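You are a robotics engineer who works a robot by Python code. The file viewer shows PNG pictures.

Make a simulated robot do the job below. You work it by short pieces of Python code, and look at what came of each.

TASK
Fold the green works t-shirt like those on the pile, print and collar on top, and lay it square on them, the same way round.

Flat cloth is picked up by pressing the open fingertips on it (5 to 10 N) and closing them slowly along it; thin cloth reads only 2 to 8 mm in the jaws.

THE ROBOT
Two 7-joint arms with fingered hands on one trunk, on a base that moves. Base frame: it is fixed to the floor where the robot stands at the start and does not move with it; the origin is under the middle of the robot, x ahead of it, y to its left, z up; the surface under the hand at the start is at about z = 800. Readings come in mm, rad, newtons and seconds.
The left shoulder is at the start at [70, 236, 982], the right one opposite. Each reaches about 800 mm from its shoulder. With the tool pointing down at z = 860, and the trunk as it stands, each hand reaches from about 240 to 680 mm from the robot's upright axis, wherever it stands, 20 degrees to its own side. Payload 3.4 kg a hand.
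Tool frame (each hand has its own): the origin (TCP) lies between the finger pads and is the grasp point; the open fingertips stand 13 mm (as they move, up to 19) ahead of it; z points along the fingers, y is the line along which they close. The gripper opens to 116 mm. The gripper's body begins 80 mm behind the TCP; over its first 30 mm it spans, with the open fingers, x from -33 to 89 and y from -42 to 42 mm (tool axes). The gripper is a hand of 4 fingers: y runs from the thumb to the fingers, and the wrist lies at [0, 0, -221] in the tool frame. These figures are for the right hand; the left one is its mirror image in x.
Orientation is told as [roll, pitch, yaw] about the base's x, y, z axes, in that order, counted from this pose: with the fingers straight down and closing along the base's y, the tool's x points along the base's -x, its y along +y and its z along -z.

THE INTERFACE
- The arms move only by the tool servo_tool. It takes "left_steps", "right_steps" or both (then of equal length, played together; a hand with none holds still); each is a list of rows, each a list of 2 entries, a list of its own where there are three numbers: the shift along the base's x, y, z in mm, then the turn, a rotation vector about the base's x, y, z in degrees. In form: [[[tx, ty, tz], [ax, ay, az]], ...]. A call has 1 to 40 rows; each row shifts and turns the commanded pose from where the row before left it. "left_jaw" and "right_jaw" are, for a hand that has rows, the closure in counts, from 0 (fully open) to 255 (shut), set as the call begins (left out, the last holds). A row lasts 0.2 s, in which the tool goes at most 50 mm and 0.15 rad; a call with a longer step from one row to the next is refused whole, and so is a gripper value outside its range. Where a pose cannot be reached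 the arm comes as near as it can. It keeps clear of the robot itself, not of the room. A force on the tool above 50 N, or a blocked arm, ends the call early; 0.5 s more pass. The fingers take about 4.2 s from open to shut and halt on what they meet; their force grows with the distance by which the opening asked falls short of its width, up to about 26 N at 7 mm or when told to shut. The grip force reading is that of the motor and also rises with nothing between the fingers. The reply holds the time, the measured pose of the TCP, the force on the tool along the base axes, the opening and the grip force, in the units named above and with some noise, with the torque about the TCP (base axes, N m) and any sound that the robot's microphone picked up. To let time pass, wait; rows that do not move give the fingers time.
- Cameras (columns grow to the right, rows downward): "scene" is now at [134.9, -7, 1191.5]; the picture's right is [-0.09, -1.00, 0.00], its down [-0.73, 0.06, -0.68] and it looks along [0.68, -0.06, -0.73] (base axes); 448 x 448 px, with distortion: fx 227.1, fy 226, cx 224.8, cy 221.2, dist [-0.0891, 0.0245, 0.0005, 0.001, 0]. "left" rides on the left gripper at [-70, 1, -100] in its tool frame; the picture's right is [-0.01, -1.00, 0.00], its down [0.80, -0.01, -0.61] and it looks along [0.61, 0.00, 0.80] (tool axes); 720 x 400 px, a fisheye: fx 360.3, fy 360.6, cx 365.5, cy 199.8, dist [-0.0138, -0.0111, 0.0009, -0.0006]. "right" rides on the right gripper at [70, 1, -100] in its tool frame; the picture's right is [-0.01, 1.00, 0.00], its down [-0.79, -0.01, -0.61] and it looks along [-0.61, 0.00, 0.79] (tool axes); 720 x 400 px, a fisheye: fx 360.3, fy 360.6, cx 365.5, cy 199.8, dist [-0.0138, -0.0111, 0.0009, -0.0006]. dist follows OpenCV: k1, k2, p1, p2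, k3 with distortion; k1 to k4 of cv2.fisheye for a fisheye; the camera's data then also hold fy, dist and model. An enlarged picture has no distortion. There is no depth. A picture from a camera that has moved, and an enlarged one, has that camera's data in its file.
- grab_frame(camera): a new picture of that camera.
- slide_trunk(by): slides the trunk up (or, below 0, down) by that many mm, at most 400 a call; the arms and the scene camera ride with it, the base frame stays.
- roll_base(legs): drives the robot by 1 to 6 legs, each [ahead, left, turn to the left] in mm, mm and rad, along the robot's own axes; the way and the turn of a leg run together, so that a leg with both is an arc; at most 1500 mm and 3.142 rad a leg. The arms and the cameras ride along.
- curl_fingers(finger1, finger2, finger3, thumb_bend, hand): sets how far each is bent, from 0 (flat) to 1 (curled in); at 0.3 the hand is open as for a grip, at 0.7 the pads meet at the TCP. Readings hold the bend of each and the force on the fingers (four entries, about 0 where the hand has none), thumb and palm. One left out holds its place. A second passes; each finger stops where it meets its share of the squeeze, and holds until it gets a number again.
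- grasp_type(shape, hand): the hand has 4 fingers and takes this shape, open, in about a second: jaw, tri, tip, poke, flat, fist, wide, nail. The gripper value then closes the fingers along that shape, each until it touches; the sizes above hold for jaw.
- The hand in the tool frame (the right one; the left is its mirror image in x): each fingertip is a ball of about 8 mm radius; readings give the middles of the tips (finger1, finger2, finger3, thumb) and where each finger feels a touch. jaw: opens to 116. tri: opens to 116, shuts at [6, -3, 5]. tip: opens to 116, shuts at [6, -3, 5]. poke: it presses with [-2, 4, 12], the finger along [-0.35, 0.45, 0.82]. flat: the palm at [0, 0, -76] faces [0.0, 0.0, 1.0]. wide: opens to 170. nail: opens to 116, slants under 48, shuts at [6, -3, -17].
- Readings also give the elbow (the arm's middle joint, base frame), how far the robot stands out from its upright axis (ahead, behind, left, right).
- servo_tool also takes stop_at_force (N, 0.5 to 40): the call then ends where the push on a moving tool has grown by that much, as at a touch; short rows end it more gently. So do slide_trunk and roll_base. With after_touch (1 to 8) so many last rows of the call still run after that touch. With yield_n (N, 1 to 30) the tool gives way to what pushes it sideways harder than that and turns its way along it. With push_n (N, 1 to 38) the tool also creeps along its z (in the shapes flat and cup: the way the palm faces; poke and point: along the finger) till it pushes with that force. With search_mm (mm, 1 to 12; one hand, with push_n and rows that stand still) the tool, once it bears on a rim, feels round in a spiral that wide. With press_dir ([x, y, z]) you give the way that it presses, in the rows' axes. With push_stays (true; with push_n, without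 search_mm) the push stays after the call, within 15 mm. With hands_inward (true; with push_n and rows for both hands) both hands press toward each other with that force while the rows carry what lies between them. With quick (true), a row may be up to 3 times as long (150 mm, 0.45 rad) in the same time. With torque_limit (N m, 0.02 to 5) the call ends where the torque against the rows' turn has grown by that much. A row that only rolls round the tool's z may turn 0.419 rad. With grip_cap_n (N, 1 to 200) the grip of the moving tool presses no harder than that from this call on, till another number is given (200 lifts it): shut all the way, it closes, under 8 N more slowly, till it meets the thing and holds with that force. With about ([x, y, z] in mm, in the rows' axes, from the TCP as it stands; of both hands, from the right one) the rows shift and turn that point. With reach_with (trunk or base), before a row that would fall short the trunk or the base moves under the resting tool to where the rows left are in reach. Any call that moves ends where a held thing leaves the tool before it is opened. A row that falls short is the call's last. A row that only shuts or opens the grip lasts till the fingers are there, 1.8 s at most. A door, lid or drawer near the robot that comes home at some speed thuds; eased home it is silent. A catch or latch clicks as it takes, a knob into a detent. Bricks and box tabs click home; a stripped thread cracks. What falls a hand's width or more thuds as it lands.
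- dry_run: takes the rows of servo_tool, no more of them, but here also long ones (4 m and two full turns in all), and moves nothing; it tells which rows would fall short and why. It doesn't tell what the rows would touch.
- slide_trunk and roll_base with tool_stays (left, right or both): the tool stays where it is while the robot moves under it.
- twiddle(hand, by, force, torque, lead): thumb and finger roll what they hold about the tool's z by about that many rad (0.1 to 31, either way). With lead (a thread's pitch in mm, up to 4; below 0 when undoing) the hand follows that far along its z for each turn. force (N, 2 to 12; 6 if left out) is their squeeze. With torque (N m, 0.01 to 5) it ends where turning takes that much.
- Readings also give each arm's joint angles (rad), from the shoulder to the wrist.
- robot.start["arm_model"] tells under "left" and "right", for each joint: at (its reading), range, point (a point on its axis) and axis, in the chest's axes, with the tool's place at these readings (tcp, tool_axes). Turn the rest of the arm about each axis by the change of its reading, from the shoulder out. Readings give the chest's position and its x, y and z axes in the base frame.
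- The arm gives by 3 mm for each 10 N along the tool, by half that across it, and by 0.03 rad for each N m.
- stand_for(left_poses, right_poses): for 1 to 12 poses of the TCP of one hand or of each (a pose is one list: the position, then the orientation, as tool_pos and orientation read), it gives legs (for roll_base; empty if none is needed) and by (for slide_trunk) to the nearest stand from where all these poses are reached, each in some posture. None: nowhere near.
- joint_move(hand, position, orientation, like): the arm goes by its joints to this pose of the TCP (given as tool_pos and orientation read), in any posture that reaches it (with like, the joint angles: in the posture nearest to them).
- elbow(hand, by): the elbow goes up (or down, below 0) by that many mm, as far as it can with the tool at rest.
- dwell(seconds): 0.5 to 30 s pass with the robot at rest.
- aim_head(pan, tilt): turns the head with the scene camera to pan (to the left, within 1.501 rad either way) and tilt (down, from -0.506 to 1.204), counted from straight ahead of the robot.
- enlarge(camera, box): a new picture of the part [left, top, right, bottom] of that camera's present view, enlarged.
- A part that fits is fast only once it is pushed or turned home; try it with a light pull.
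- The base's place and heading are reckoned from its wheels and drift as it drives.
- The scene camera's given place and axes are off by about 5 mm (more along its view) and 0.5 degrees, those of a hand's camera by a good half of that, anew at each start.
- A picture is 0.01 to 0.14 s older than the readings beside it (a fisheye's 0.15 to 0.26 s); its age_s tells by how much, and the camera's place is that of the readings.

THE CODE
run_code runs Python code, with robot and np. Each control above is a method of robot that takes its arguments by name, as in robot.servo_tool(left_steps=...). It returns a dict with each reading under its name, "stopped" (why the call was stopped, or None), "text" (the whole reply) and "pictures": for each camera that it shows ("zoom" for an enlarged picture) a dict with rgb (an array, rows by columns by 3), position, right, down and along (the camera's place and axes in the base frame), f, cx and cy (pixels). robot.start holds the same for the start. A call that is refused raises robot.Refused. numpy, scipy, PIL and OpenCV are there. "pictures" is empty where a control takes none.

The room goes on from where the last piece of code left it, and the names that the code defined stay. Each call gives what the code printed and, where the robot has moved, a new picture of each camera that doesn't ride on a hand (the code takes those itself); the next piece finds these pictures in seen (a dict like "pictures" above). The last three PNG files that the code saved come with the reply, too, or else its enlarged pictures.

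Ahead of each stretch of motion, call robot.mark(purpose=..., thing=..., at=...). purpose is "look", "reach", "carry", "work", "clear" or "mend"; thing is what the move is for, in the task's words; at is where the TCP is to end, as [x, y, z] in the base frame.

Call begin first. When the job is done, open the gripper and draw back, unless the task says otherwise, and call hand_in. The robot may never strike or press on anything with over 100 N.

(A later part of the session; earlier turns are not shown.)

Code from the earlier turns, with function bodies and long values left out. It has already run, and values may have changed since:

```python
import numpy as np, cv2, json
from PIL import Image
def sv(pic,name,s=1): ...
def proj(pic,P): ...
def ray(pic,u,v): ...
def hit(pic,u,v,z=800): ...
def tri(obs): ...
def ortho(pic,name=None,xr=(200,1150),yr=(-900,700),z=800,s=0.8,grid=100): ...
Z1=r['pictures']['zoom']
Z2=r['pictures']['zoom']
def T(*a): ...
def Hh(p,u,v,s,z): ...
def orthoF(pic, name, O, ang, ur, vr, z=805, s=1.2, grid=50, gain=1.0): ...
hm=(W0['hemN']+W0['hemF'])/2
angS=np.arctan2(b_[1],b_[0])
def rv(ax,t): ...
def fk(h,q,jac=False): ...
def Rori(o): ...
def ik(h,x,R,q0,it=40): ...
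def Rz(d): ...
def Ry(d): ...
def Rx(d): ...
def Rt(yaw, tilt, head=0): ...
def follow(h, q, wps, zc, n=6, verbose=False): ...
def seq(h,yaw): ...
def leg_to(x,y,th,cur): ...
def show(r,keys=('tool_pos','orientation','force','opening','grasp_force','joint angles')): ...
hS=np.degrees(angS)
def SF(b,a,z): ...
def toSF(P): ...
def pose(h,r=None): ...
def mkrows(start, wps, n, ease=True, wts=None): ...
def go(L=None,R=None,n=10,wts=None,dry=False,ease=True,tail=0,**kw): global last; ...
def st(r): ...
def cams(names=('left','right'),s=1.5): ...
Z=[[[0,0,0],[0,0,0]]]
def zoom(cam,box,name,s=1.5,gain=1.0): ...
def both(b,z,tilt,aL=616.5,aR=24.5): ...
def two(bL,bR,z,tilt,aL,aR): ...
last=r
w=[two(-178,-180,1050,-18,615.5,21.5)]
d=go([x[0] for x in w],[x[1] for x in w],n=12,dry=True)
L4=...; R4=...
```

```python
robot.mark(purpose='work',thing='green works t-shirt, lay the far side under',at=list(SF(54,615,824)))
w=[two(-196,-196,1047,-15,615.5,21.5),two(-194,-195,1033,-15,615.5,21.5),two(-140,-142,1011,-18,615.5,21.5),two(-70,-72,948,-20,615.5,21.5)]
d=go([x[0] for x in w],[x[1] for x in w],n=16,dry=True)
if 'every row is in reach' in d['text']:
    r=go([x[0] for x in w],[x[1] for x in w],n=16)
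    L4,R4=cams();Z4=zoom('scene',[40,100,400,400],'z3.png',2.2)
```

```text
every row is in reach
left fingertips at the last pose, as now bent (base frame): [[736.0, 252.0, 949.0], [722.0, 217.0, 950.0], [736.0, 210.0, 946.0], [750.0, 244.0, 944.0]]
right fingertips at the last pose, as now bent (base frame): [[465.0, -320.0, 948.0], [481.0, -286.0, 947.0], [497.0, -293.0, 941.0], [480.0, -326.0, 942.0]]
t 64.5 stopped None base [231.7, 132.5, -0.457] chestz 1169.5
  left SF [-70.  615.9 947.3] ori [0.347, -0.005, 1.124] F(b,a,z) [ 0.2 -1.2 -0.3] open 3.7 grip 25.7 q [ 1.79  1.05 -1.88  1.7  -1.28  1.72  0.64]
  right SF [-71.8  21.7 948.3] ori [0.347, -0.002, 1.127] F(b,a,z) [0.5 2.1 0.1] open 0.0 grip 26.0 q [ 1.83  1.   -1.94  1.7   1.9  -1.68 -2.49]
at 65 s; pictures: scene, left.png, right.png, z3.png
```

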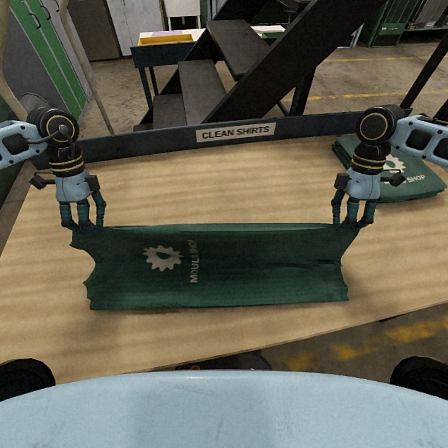

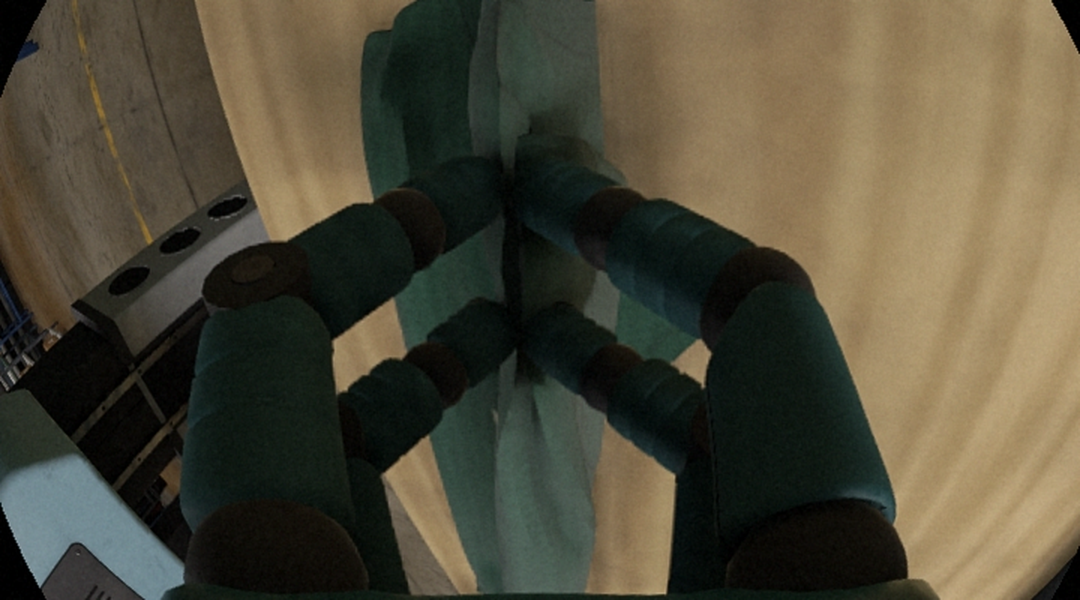

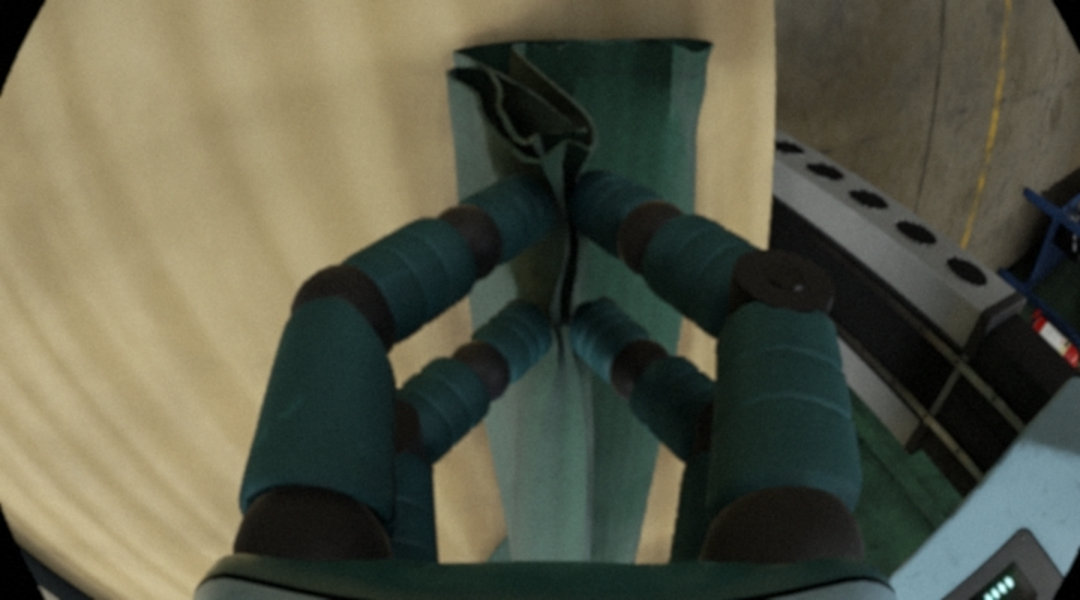

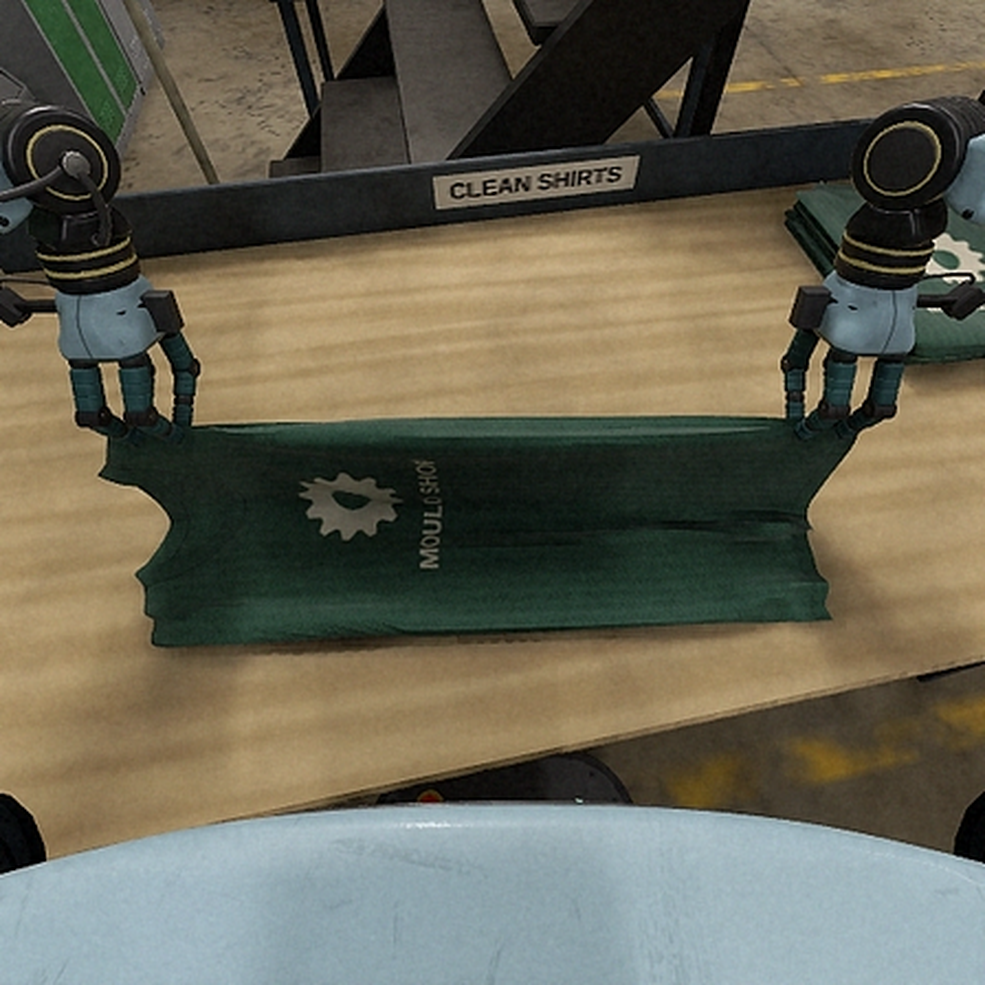

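```python
w=[two(-38,-40,897,-20,615.5,21.5),two(8,6,868,-20,615.5,21.5),two(52,50,824,-19,615,22)]
d=go([x[0] for x in w],[x[1] for x in w],n=12,dry=True)
if 'every row is in reach' in d['text']:
    r=go([x[0] for x in w],[x[1] for x in w],n=12)
    L4,R4=cams();Z4=zoom('scene',[70,110,370,370],'z3.png',2.2)
```

```text
every row is in reach
left fingertips at the last pose, as now bent (base frame): [[845.0, 199.0, 826.0], [831.0, 164.0, 826.0], [845.0, 157.0, 823.0], [859.0, 191.0, 822.0]]
right fingertips at the last pose, as now bent (base frame): [[575.0, -372.0, 822.0], [592.0, -338.0, 823.0], [607.0, -345.0, 817.0], [590.0, -378.0, 818.0]]
t 68.2 stopped None base [231.7, 132.5, -0.457] chestz 1169.6
  left SF [ 51.9 615.1 824.3] ori [0.337, 0.002, 1.127] F(b,a,z) [-0.3 -1.   0.1] open 3.7 grip 26.2 q [ 1.46  0.5  -1.91  0.74 -1.26  1.55  0.22]
  right SF [ 50.1  21.3 823.6] ori [0.337, 0.002, 1.128] F(b,a,z) [0.  1.8 1.1] open 0.0 grip 26.3 q [ 1.45  0.46 -1.9   0.73  1.87 -1.56 -2.91]
at 68 s; pictures: scene, left.png, right.png, z3.png
```

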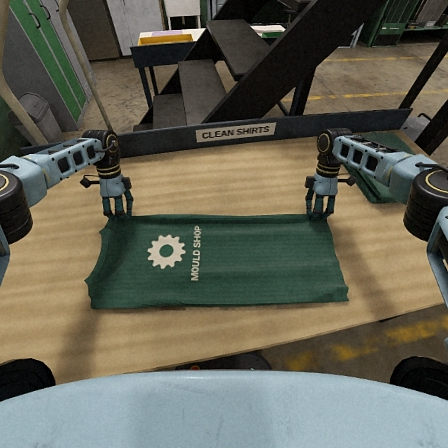

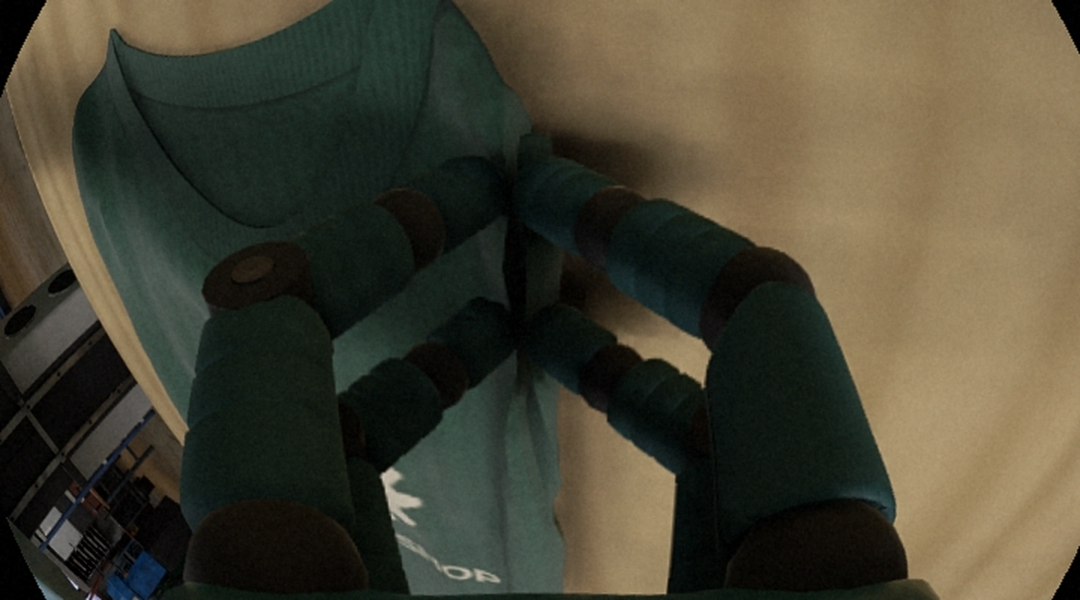

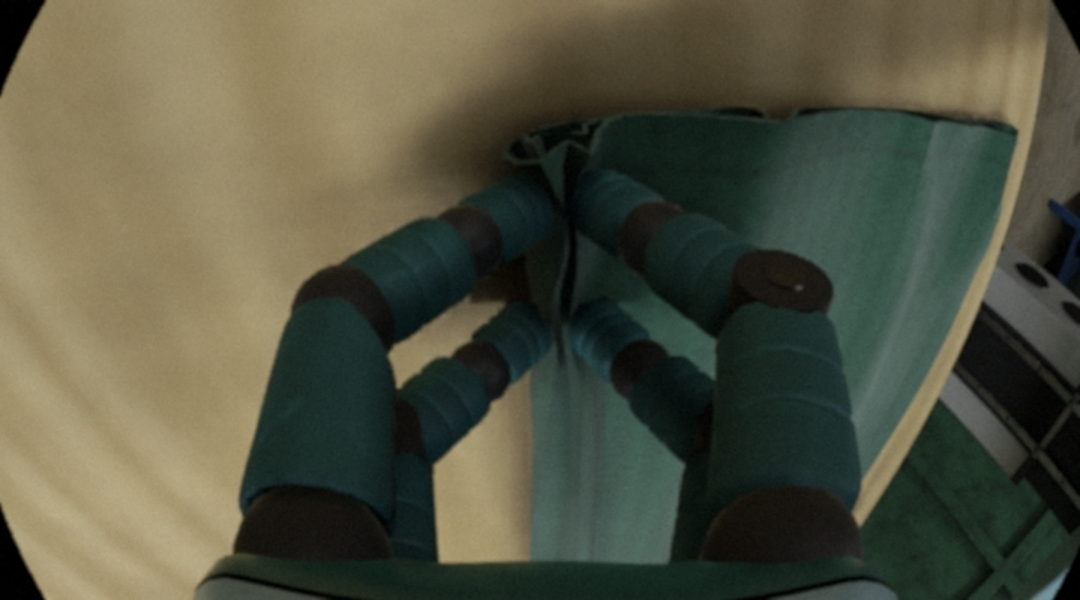

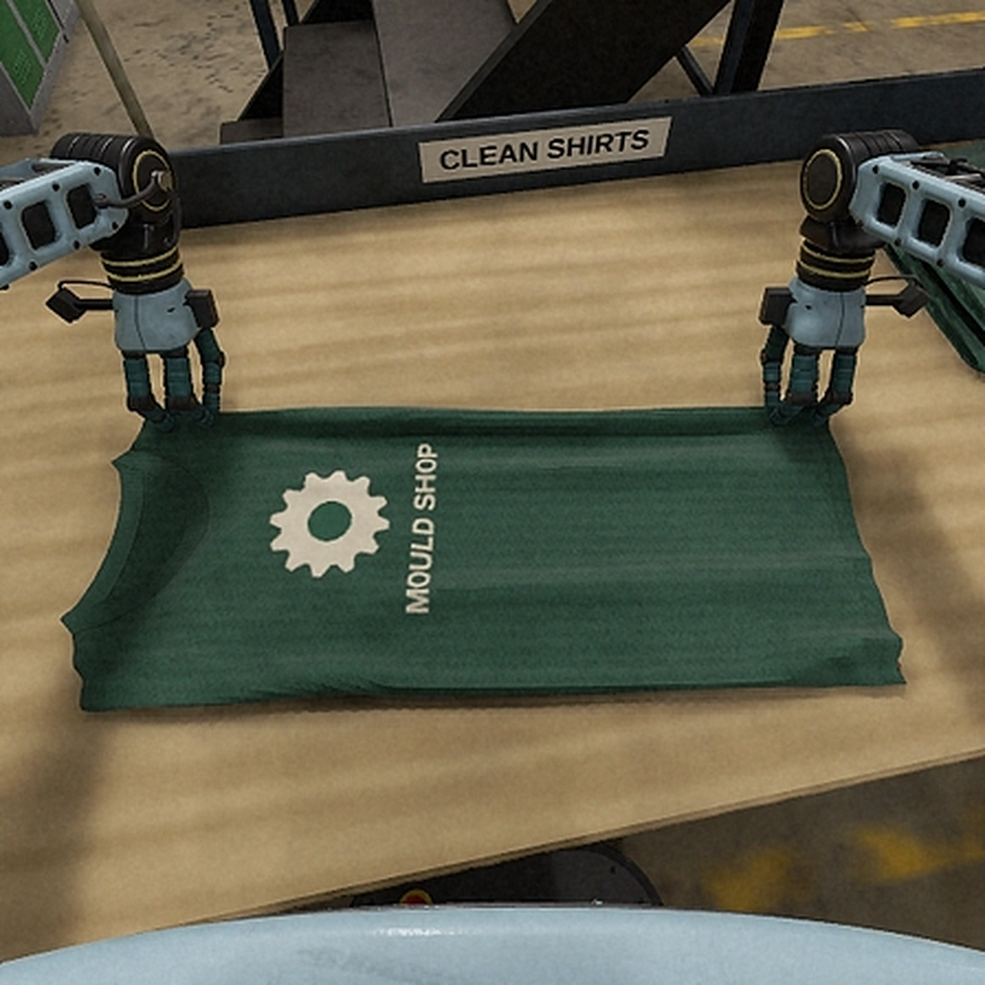

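```python
robot.mark(purpose='clear',thing='green works t-shirt',at=list(SF(50,617,915)))
w=[two(53,51,826,-18,615,22),two(56,54,831,-16,615,22)]
r=go([x[0] for x in w],[x[1] for x in w],n=6,wts=[1,1],left_jaw=175,right_jaw=175)
w=[two(64,62,855,-10,617,20),two(50,48,925,0,617,20)]
r=go([x[0] for x in w],[x[1] for x in w],n=7)
L5,R5=cams();Z5=zoom('scene',[70,110,370,370],'z3.png',2.2)
orthoF(Z5,'o2.png',hm,angS,(-300,150),(-80,760),z=815,s=1.4,gain=1.4)
```

```text
t 69.8 stopped None base [231.7, 132.5, -0.457] chestz 1169.2
  left SF [ 54.9 615.6 831.1] ori [0.278, 0.0, 1.126] F(b,a,z) [ 0.3 -0.3  0. ] open 37.2 grip 0.0 q [ 1.49  0.57 -1.92  0.88 -1.29  1.5   0.28]
  right SF [ 54.   22.2 830.8] ori [0.279, 0.002, 1.128] F(b,a,z) [ 0.1  0.9 -0.3] open 37.8 grip 0.1 q [ 1.5   0.52 -1.94  0.86  1.88 -1.49 -2.85]
t 72.0 stopped None base [231.7, 132.5, -0.457] chestz 1169.2
  left SF [ 50.4 616.6 925.1] ori [0.004, -0.002, 1.126] F(b,a,z) [ 0.1  0.4 -0.2] open 37.2 grip 0.0 q [ 1.74  0.9  -1.88  1.46 -1.44  1.41  0.54]
  right SF [ 47.8  20.6 925.2] ori [0.0, -0.004, 1.124] F(b,a,z) [ 0.   0.1 -0.5] open 37.8 grip 0.0 q [ 1.78  0.86 -1.93  1.46  1.73 -1.38 -2.58]
at 72 s; pictures: scene, right.png, z3.png, o2.png
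```

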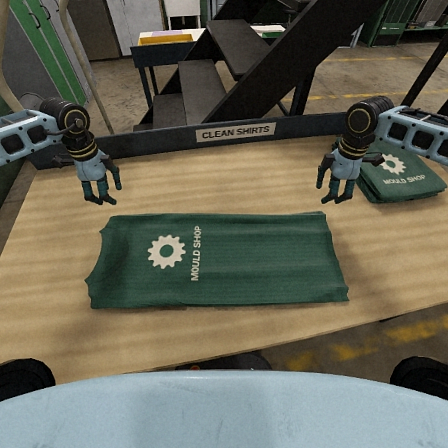

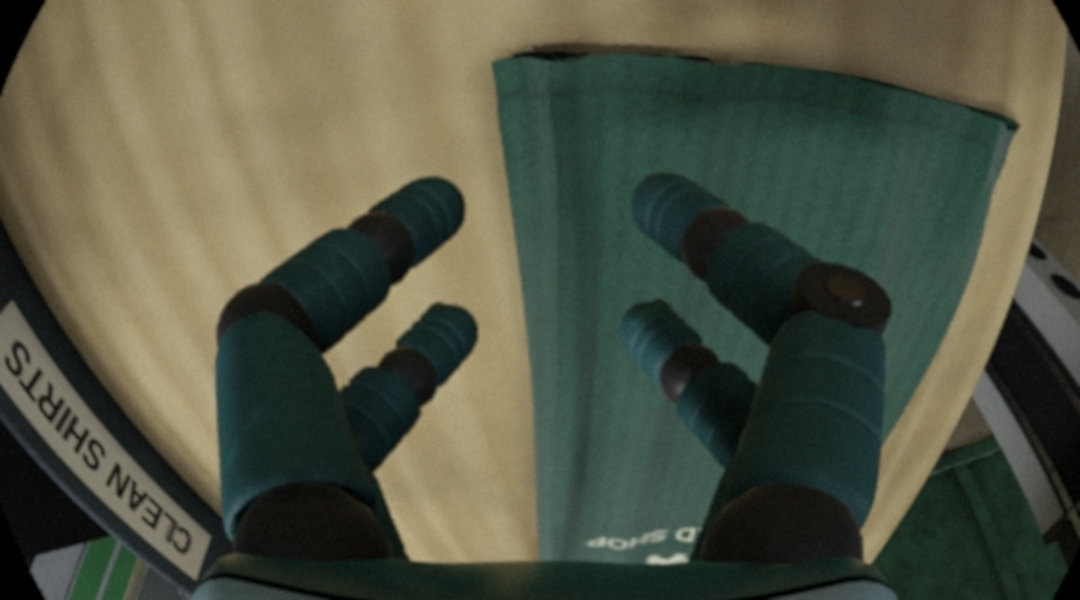

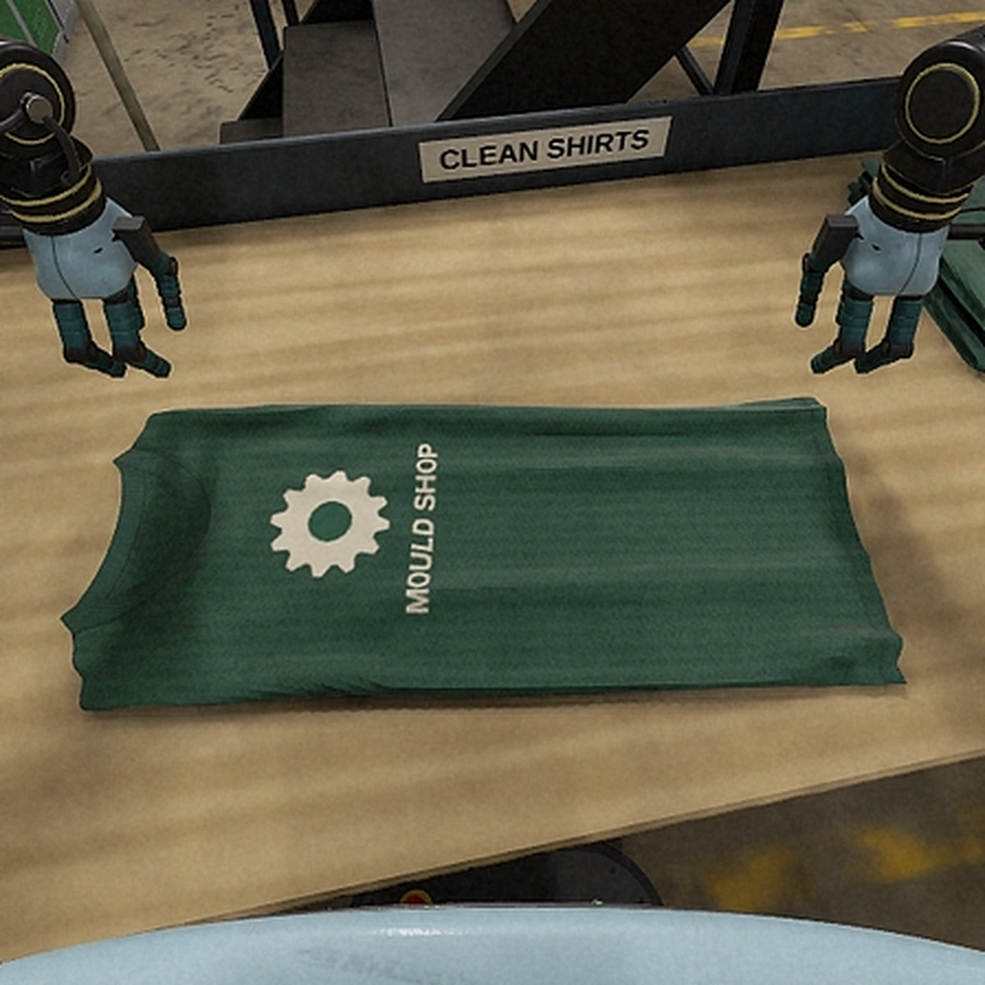

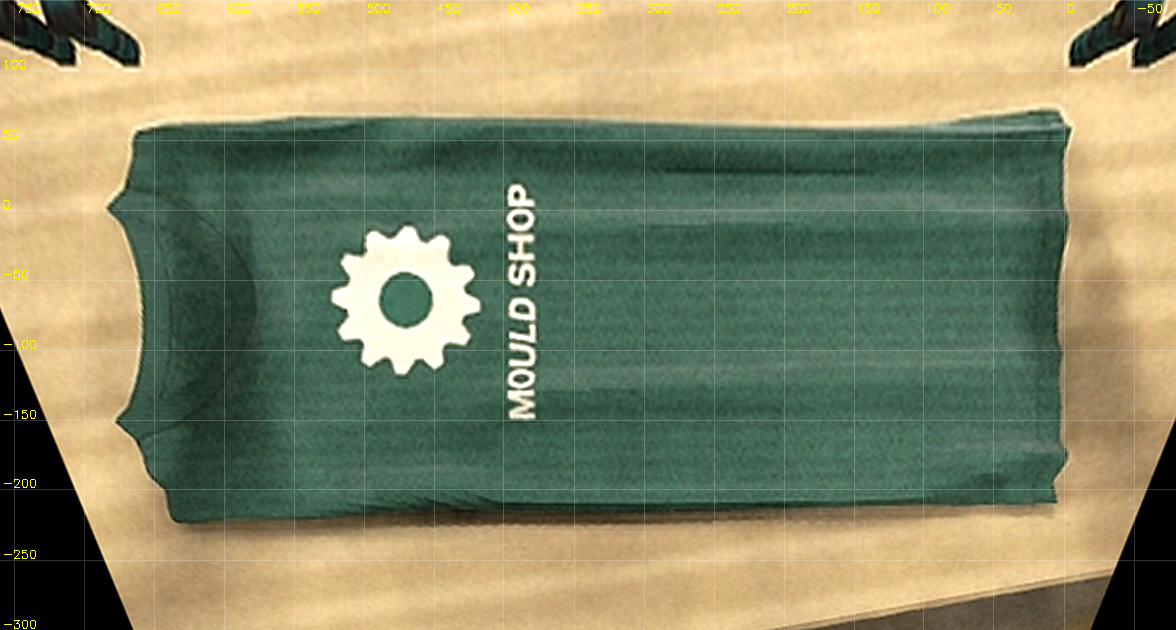

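```python
def pair(c,ang,z,tilt,half=96.5):
    # robot frame; ang: direction in which the collar half lies (90 = left, 0 = ahead)
    e=np.array([-np.sin(np.radians(ang)),np.cos(np.radians(ang))])
    return ([c[0]+half*e[0],c[1]+half*e[1],z],Rt(90,tilt,ang)),([c[0]-half*e[0],c[1]-half*e[1],z],Rt(-90,tilt,ang))
q={h:last[h+'_joint angles'] for h in ('left','right')}
def run(q,ws,zc):
    q2={}
    for i,h in enumerate(('left','right')):
        o=follow(h,q[h],[w[i] for w in ws],zc,n=8,verbose=True);q2[h]=o[-1][2]
    return q2
q=run(q,[pair((415,19),90,880,0),pair((415,19),90,816,0),pair((415,19),90,900,0)],1170)
print('trunk up')
# after the trunk has risen by 260
q=run(q,[pair((415,19),90,1160,0),pair((430,0),45,1200,5),pair((470,-50),0,1225,20),pair((720,-60),0,1215,40),pair((550,-60),0,1050,40),pair((380,-60),0,895,40),pair((360,-60),0,960,30)],1430)
sv(L5,'z1.png',1.5)
im=np.hstack([orthoF(L5,None,hm,angS,(-300,150),(300,760),z=812,gain=1.5),orthoF(R5,None,hm,angS,(-300,150),(-80,380),z=812,gain=1.5)]);Image.fromarray(im).save('o1.png')
d=go([(SF(-172,335,880),Rt(180,0,hS))],[(SF(21,335,880),Rt(0,0,hS))],n=16,dry=True)
```

```text
left [318.5  19.  880. ] err 12.6 marg 0.03 [ 0.76  0.34 -1.11  2.09 -2.22  1.98  2.97] [260. 303. 986.]
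left [318.5  19.  816. ] err 8.8 marg 0.03 [ 0.7   0.37 -1.23  2.02 -2.33  1.84  2.97] [246. 308. 974.]
left [318.5  19.  900. ] err 21.7 marg 0.03 [ 0.81  0.35 -1.1   2.09 -2.14  1.98  2.97] [269. 306. 997.]
right [511.5  19.  880. ] err 0.1 marg 0.47 [ 1.57  0.07 -1.82  1.14  1.68 -1.35 -0.51] [ 342. -227. 1165.]
right [511.5  19.  816. ] err 0.0 marg 0.43 [ 1.41  0.03 -1.79  1.04  1.54 -1.3  -0.54] [ 337. -217. 1120.]
right [511.5  19.  900. ] err 0.0 marg 0.44 [ 1.52  0.09 -1.66  1.16  1.56 -1.47 -0.5 ] [ 342. -232. 1153.]
trunk up
left [ 318.5   19.  1160. ] err 21.7 marg 0.03 [ 0.81  0.35 -1.1   2.09 -2.14  1.98  2.97] [ 269.  306. 1257.]
left [ 361.76   68.24 1200.  ] err 5.7 marg 0.03 [ 1.28  0.54 -1.34  2.12 -1.81  1.83  2.3 ] [ 308.  352. 1366.]
left [ 470.    46.5 1225. ] err 0.0 marg 0.21 [ 1.56  0.5  -1.56  1.92 -1.92  1.53  1.43] [ 321.  342. 1430.]
left [ 720.    36.5 1215. ] err 0.1 marg 0.48 [ 1.52  0.07 -1.66  0.85 -2.1   1.01  0.97] [ 342.  228. 1415.]
left [ 550.    36.5 1050. ] err 0.1 marg 0.25 [ 1.32  0.32 -1.94  1.58 -2.62  1.11  1.71] [ 324.  297. 1354.]
left [380.   36.5 895. ] err 0.1 marg 0.03 [ 1.17 -0.03 -2.53  1.57 -2.83  1.2   2.47] [ 310.  212. 1303.]
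left [360.   36.5 960. ] err 0.2 marg 0.03 [ 1.25  0.22 -2.26  1.88 -2.7   1.26  2.17] [ 320.  275. 1328.]
right [ 511.5   19.  1160. ] err 0.0 marg 0.49 [ 1.5   0.09 -1.64  1.16  1.54 -1.48 -0.5 ] [ 342. -233. 1411.]
right [ 498.24  -68.24 1200.  ] err 0.0 marg 0.53 [ 1.56  0.49 -1.59  1.59  1.54 -1.47  0.32] [ 322. -340. 1428.]
right [ 470.  -146.5 1225. ] err 0.0 marg 0.42 [ 1.61  0.86 -1.6   2.1   1.26 -1.45  1.26] [ 268. -424. 1437.]
right [ 720.  -156.5 1215. ] err 0.0 marg 0.51 [ 1.49  0.44 -1.59  1.13  1.01 -0.98  0.87] [ 326. -327. 1409.]
right [ 550.  -156.5 1050. ] err 0.0 marg 0.73 [ 1.13  0.75 -1.71  1.78  0.39 -1.03  1.47] [ 265. -401. 1333.]
right [ 380.  -156.5  895. ] err 0.0 marg 0.66 [ 0.6   0.73 -1.78  1.77 -0.26 -1.08  1.86] [ 189. -398. 1244.]
right [ 360.  -156.5  960. ] err 0.0 marg 0.43 [ 0.63  0.88 -1.63  2.08  0.07 -1.2   1.58] [ 182. -429. 1271.]
every row is in reach
left fingertips at the last pose, as now bent (base frame): [[501.0, 1.0, 876.0], [535.0, -15.0, 875.0], [558.0, 33.0, 875.0], [525.0, 49.0, 875.0]]
right fingertips at the last pose, as now bent (base frame): [[698.0, -33.0, 876.0], [732.0, -50.0, 875.0], [709.0, -98.0, 876.0], [676.0, -81.0, 876.0]]
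at 72 s; pictures: scene, z1.png, o1.png
```

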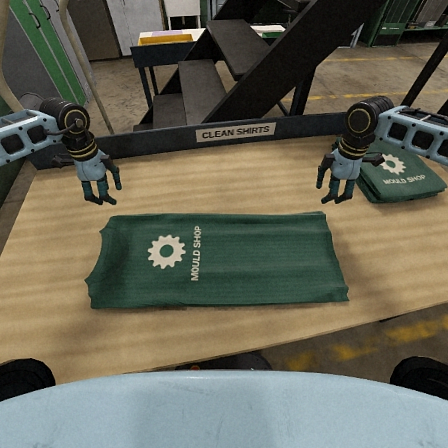

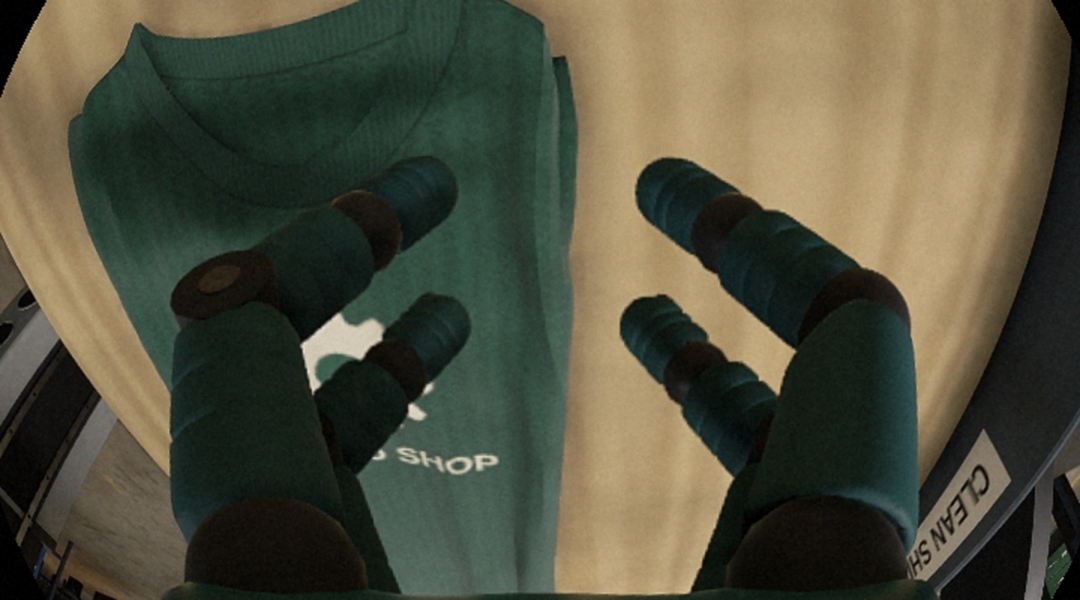

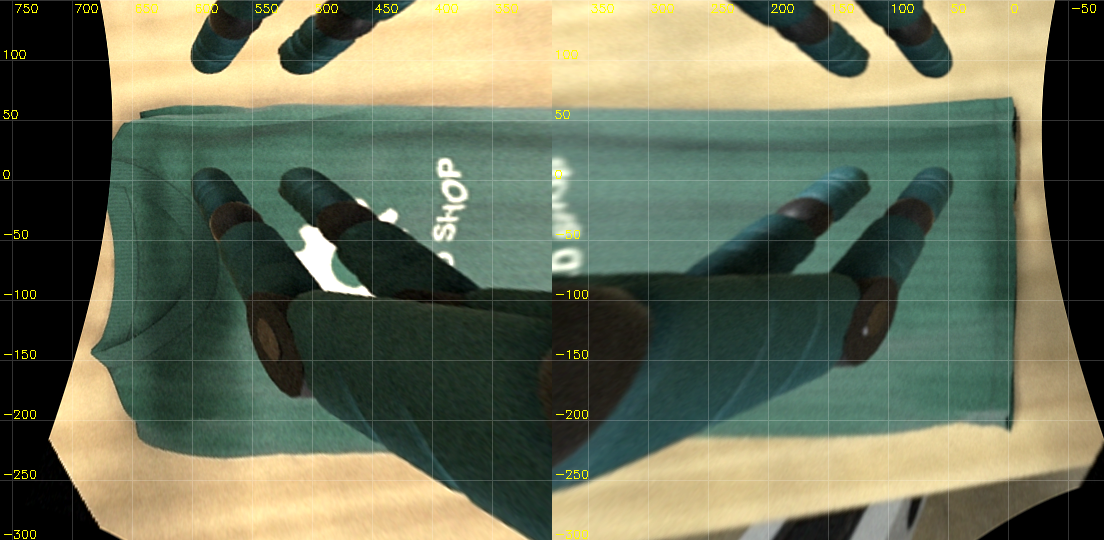

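```python
q={h:last[h+'_joint angles'] for h in ('left','right')}
q=run(q,[pair((430,10),62,880,0),pair((430,10),62,816,0),pair((430,10),62,900,0)],1170)
print('trunk up')
q=run(q,[pair((430,10),62,1160,0),pair((440,-10),40,1200,5),pair((480,-50),0,1225,20),pair((730,-50),0,1215,40),pair((560,-50),0,1050,40),pair((400,-50),0,895,40),pair((380,-50),0,960,30)],1430)
print(toSF([*last['robot x, y, heading'][:2],0]))
print('post',T((Z1,715,358,2),(Z2,330,700,2)))
```

```text
left [344.8  55.3 880. ] err 0.0 marg 0.34 [ 1.62  0.53 -1.85  2.1  -1.66  1.33  2.66] [ 318.  350. 1176.]
left [344.8  55.3 816. ] err 0.0 marg 0.34 [ 1.44  0.5  -1.89  2.02 -1.84  1.28  2.65] [ 317.  344. 1130.]
left [344.8  55.3 900. ] err 0.0 marg 0.35 [ 1.55  0.56 -1.72  2.11 -1.66  1.45  2.65] [ 315.  356. 1162.]
right [515.2 -35.3 880. ] err 0.0 marg 0.64 [ 1.6   0.24 -1.84  1.29  1.68 -1.33 -0.05] [ 340. -275. 1172.]
right [515.2 -35.3 816. ] err 0.0 marg 0.61 [ 1.43  0.21 -1.81  1.2   1.54 -1.28 -0.07] [ 337. -266. 1126.]
right [515.2 -35.3 900. ] err 0.0 marg 0.56 [ 1.54  0.27 -1.68  1.31  1.57 -1.45 -0.04] [ 339. -281. 1158.]
trunk up
left [ 344.8   55.3 1160. ] err 0.0 marg 0.35 [ 1.56  0.55 -1.72  2.11 -1.66  1.44  2.65] [ 315.  356. 1424.]
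left [ 377.97   63.92 1200.  ] err 0.0 marg 0.41 [ 1.68  0.53 -1.71  2.05 -1.59  1.51  2.21] [ 316.  351. 1455.]
left [ 480.    46.5 1225. ] err 0.0 marg 0.48 [ 1.76  0.48 -1.76  1.88 -1.79  1.37  1.44] [ 320.  336. 1475.]
left [ 730.    46.5 1215. ] err 0.2 marg 0.46 [ 1.57  0.06 -1.78  0.78 -1.97  0.94  0.94] [ 342.  223. 1425.]
left [ 560.    46.5 1050. ] err 0.1 marg 0.29 [ 1.38  0.32 -2.01  1.56 -2.58  1.06  1.74] [ 328.  298. 1367.]
left [400.   46.5 895. ] err 0.1 marg 0.03 [ 1.2  -0.   -2.54  1.55 -2.83  1.14  2.46] [ 314.  219. 1310.]
left [380.   46.5 960. ] err 0.2 marg 0.03 [ 1.27  0.26 -2.26  1.86 -2.69  1.21  2.13] [ 321.  285. 1334.]
right [ 515.2  -35.3 1160. ] err 0.0 marg 0.55 [ 1.52  0.27 -1.66  1.31  1.55 -1.46 -0.04] [ 338. -281. 1415.]
right [ 502.03  -83.92 1200.  ] err 0.0 marg 0.55 [ 1.58  0.53 -1.61  1.61  1.54 -1.45  0.38] [ 318. -350. 1431.]
right [ 480.  -146.5 1225. ] err 0.0 marg 0.46 [ 1.62  0.84 -1.62  2.05  1.27 -1.43  1.24] [ 271. -421. 1439.]
right [ 730.  -146.5 1215. ] err 0.1 marg 0.55 [ 1.49  0.38 -1.59  1.04  1.04 -0.97  0.84] [ 332. -310. 1410.]
right [ 560.  -146.5 1050. ] err 0.0 marg 0.78 [ 1.15  0.7  -1.72  1.73  0.42 -1.03  1.47] [ 274. -390. 1333.]
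right [ 400.  -146.5  895. ] err 0.0 marg 0.72 [ 0.64  0.68 -1.78  1.71 -0.21 -1.06  1.84] [ 201. -387. 1243.]
right [ 380.  -146.5  960. ] err 0.0 marg 0.49 [ 0.68  0.83 -1.63  2.02  0.12 -1.19  1.57] [ 196. -418. 1269.]
[-490.72  310.52    0.  ]
post (array([  770.41, -1212.23,   723.84]), array([8.5, 8.5]))
at 72 s; pictures: none, as the robot has not moved
```

```python
robot.mark(purpose='reach',thing='green works t-shirt, middle of both long edges',at=list(SF(-174,335,820)))
B3=SF(-452,124,0)
r=robot.roll_base(legs=[leg_to(B3[0],B3[1],np.radians(hS+28),last['robot x, y, heading'])]);last=r;st(r)
PL=[(SF(-174,335,885),Rt(180,0,hS))];PR=[(SF(19,335,885),Rt(0,0,hS))]
d=go(PL,PR,n=14,dry=True)
if 'every row is in reach' in d['text']:
    r=go(PL,PR,n=14,left_jaw=90,right_jaw=90)
    L5,R5=cams()
    Z5=robot.grab_frame(camera='scene')['pictures']['scene']
    im=np.vstack([orthoF(p,None,hm,angS,(-280,120),(-80,760),z=812,gain=1.5,s=1.1) for p in (Z5,L5,R5)]);Image.fromarray(im).save('o1.png')
```

```text
t 74.0 stopped None base [188.3, -51.0, 0.06] chestz 1169.2
  left SF [-129.2  658.4  924.9] ori [-0.005, -0.002, 1.641] F(b,a,z) [ 0.2 -0.   0. ] open 37.2 grip 0.1 q [ 1.75  0.91 -1.88  1.47 -1.45  1.4   0.54]
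  right SF [161.8 138.  925.7] ori [0.0, -0.002, 1.637] F(b,a,z) [-0.1 -0.   0.1] open 37.8 grip 0.1 q [ 1.78  0.86 -1.93  1.46  1.73 -1.38 -2.58]
every row is in reach
left fingertips at the last pose, as now bent (base frame): [[500.0, 1.0, 882.0], [534.0, -15.0, 880.0], [557.0, 32.0, 881.0], [524.0, 48.0, 881.0]]
right fingertips at the last pose, as now bent (base frame): [[697.0, -33.0, 880.0], [731.0, -50.0, 880.0], [708.0, -98.0, 881.0], [675.0, -81.0, 881.0]]
Traceback (most recent call last):
  File "code32", line 8, in <module>
    r=go(PL,PR,n=14,left_jaw=90,right_jaw=90)
  File "code10", line 29, in go
    r=robot.servo_tool(**a,**kw);last=r;st(r);return r
Refused: row 4 steps farther than a row can; nothing moved
at 74 s; pictures: scene
```

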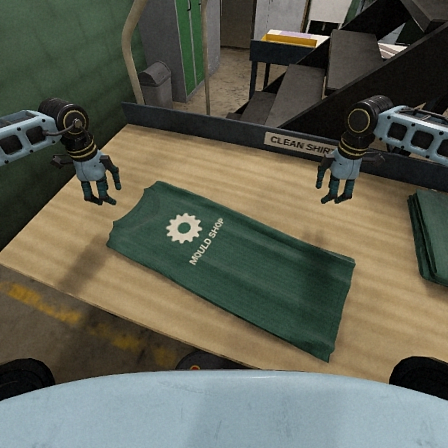

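```python
Z5=zoom('scene',[90,140,380,400],'z3.png',2.0)
r=go(PL,PR,n=19,left_jaw=90,right_jaw=90)
L5,R5=cams()
im=np.vstack([orthoF(p,None,hm,angS,(-280,120),(-80,760),z=812,gain=1.5,s=1.1) for p in (Z5,L5,R5)]);Image.fromarray(im).save('o1.png')
```

```text
t 79.0 stopped None base [188.3, -51.2, 0.06] chestz 1169.6
  left SF [-173.   334.7  885. ] ori [0.004, 0.0, 2.697] F(b,a,z) [0.4 0.4 0. ] open 74.6 grip 0.1 q [ 1.68  0.5  -1.87  2.12 -1.62  1.3   2.69]
  right SF [ 19.5 334.2 884.9] ori [-0.002, 0.004, -0.445] F(b,a,z) [0.4 0.2 0.3] open 73.7 grip 0.0 q [ 1.72  0.27 -1.97  1.39  1.78 -1.25 -0.01]
at 79 s; pictures: scene, left.png, right.png, o1.png
```

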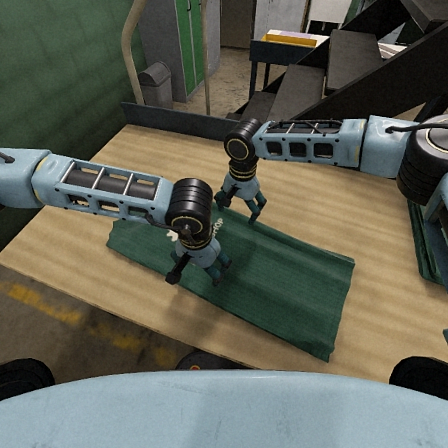

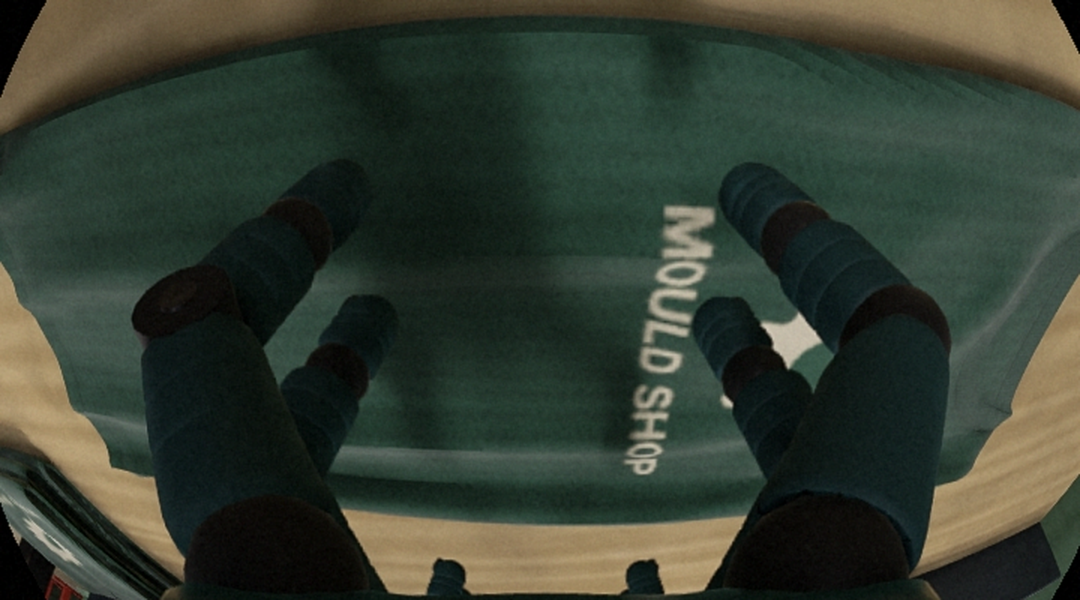

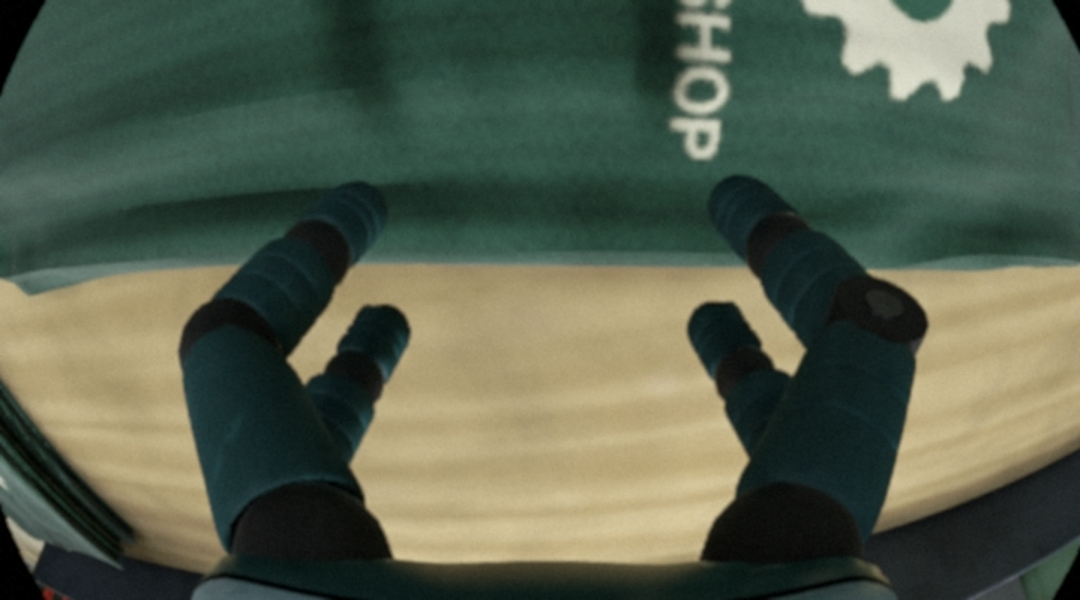

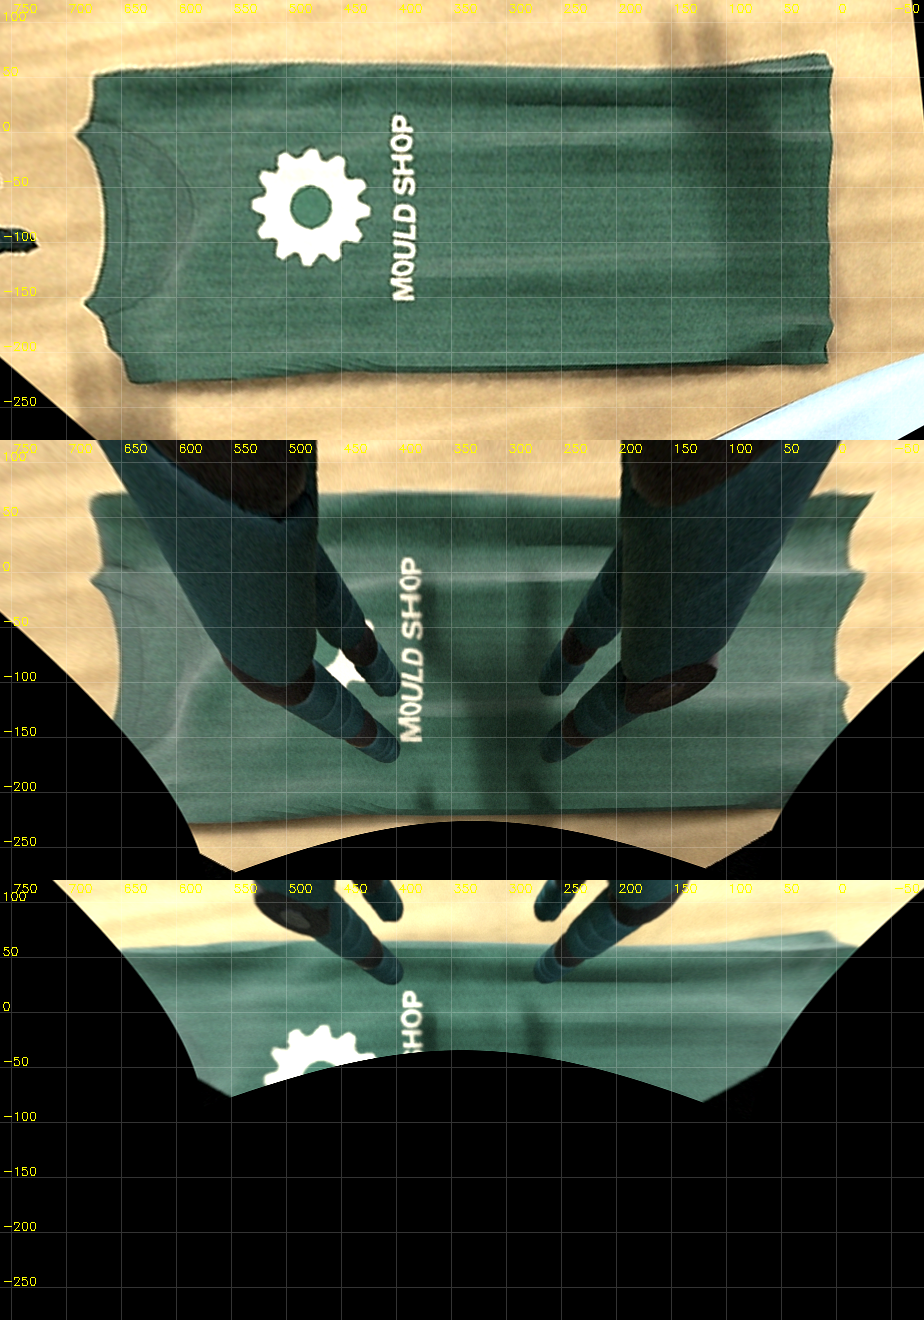

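```python
r=go([(SF(-174,338,823),Rt(180,0,hS))],[(SF(19,338,823),Rt(0,0,hS))],n=6)
r=robot.servo_tool(left_steps=Z*8,right_steps=Z*8,push_n=9);last=r;st(r)
```

```text
t 80.8 stopped None base [188.3, -51.2, 0.06] chestz 1168.6
  left SF [-174.   337.4  823. ] ori [-0.003, -0.005, 2.697] F(b,a,z) [0.4 0.2 0.1] open 74.6 grip 0.0 q [ 1.59  0.45 -2.    2.05 -1.76  1.2   2.7 ]
  right SF [ 18.8 337.4 822.7] ori [0.0, -0.003, -0.445] F(b,a,z) [0.3 0.  0.8] open 73.7 grip 0.1 q [ 1.61  0.22 -2.02  1.31  1.72 -1.15 -0.01]
t 83.2 stopped None base [188.3, -51.2, 0.06] chestz 1168.7
  left SF [-174.   337.2  816.4] ori [-0.002, -0.003, 2.697] F(b,a,z) [-0.6  0.6  9.1] open 74.6 grip 0.1 q [ 1.57  0.44 -2.    2.04 -1.77  1.19  2.7 ]
  right SF [ 18.7 337.8 816.3] ori [0.0, -0.005, -0.445] F(b,a,z) [ 1.2  0.3 10.1] open 76.3 grip 0.0 q [ 1.59  0.21 -2.02  1.29  1.71 -1.14 -0.02]
at 83 s; pictures: scene
```

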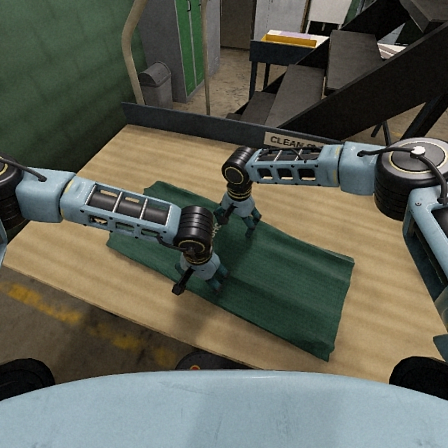

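```python
robot.mark(purpose='work',thing='green works t-shirt, pinch across the middle',at=list(SF(-174,338,816)))
r=robot.servo_tool(left_steps=Z*14,right_steps=Z*14,push_n=9,left_jaw=255,right_jaw=255);last=r;st(r)
print(r['left_fingertips'],r['right_fingertips'])
zoom('right',[220,60,520,360],'z1.png',1.2,1.6);zoom('left',[210,0,510,300],'z2.png',1.2,2.2);Z5=zoom('scene',[90,140,380,400],'z3.png',2.2,1.3)
```

```text
t 90.5 stopped None base [188.3, -51.2, 0.06] chestz 1168.7
  left SF [-173.8  337.3  814.6] ori [-0.005, 0.002, 2.697] F(b,a,z) [0.8 0.8 9.1] open 17.8 grip 26.0 q [ 1.57  0.44 -2.01  2.04 -1.78  1.19  2.7 ]
  right SF [ 18.7 338.5 815. ] ori [0.01, -0.005, -0.445] F(b,a,z) [-1.3  0.2  8.6] open 4.4 grip 26.3 q [ 1.58  0.22 -2.02  1.29  1.7  -1.13 -0.02]
[[-19.3, 12.3, 0.3], [19.0, 10.7, 2.3], [18.6, -8.7, 1.2], [-19.9, -8.4, 1.2]] [[18.5, 26.4, 2.7], [-19.2, 25.6, 2.3], [-19.3, 6.0, 0.0], [19.1, 7.1, 0.7]]
at 90 s; pictures: scene, z1.png, z2.png, z3.png
```

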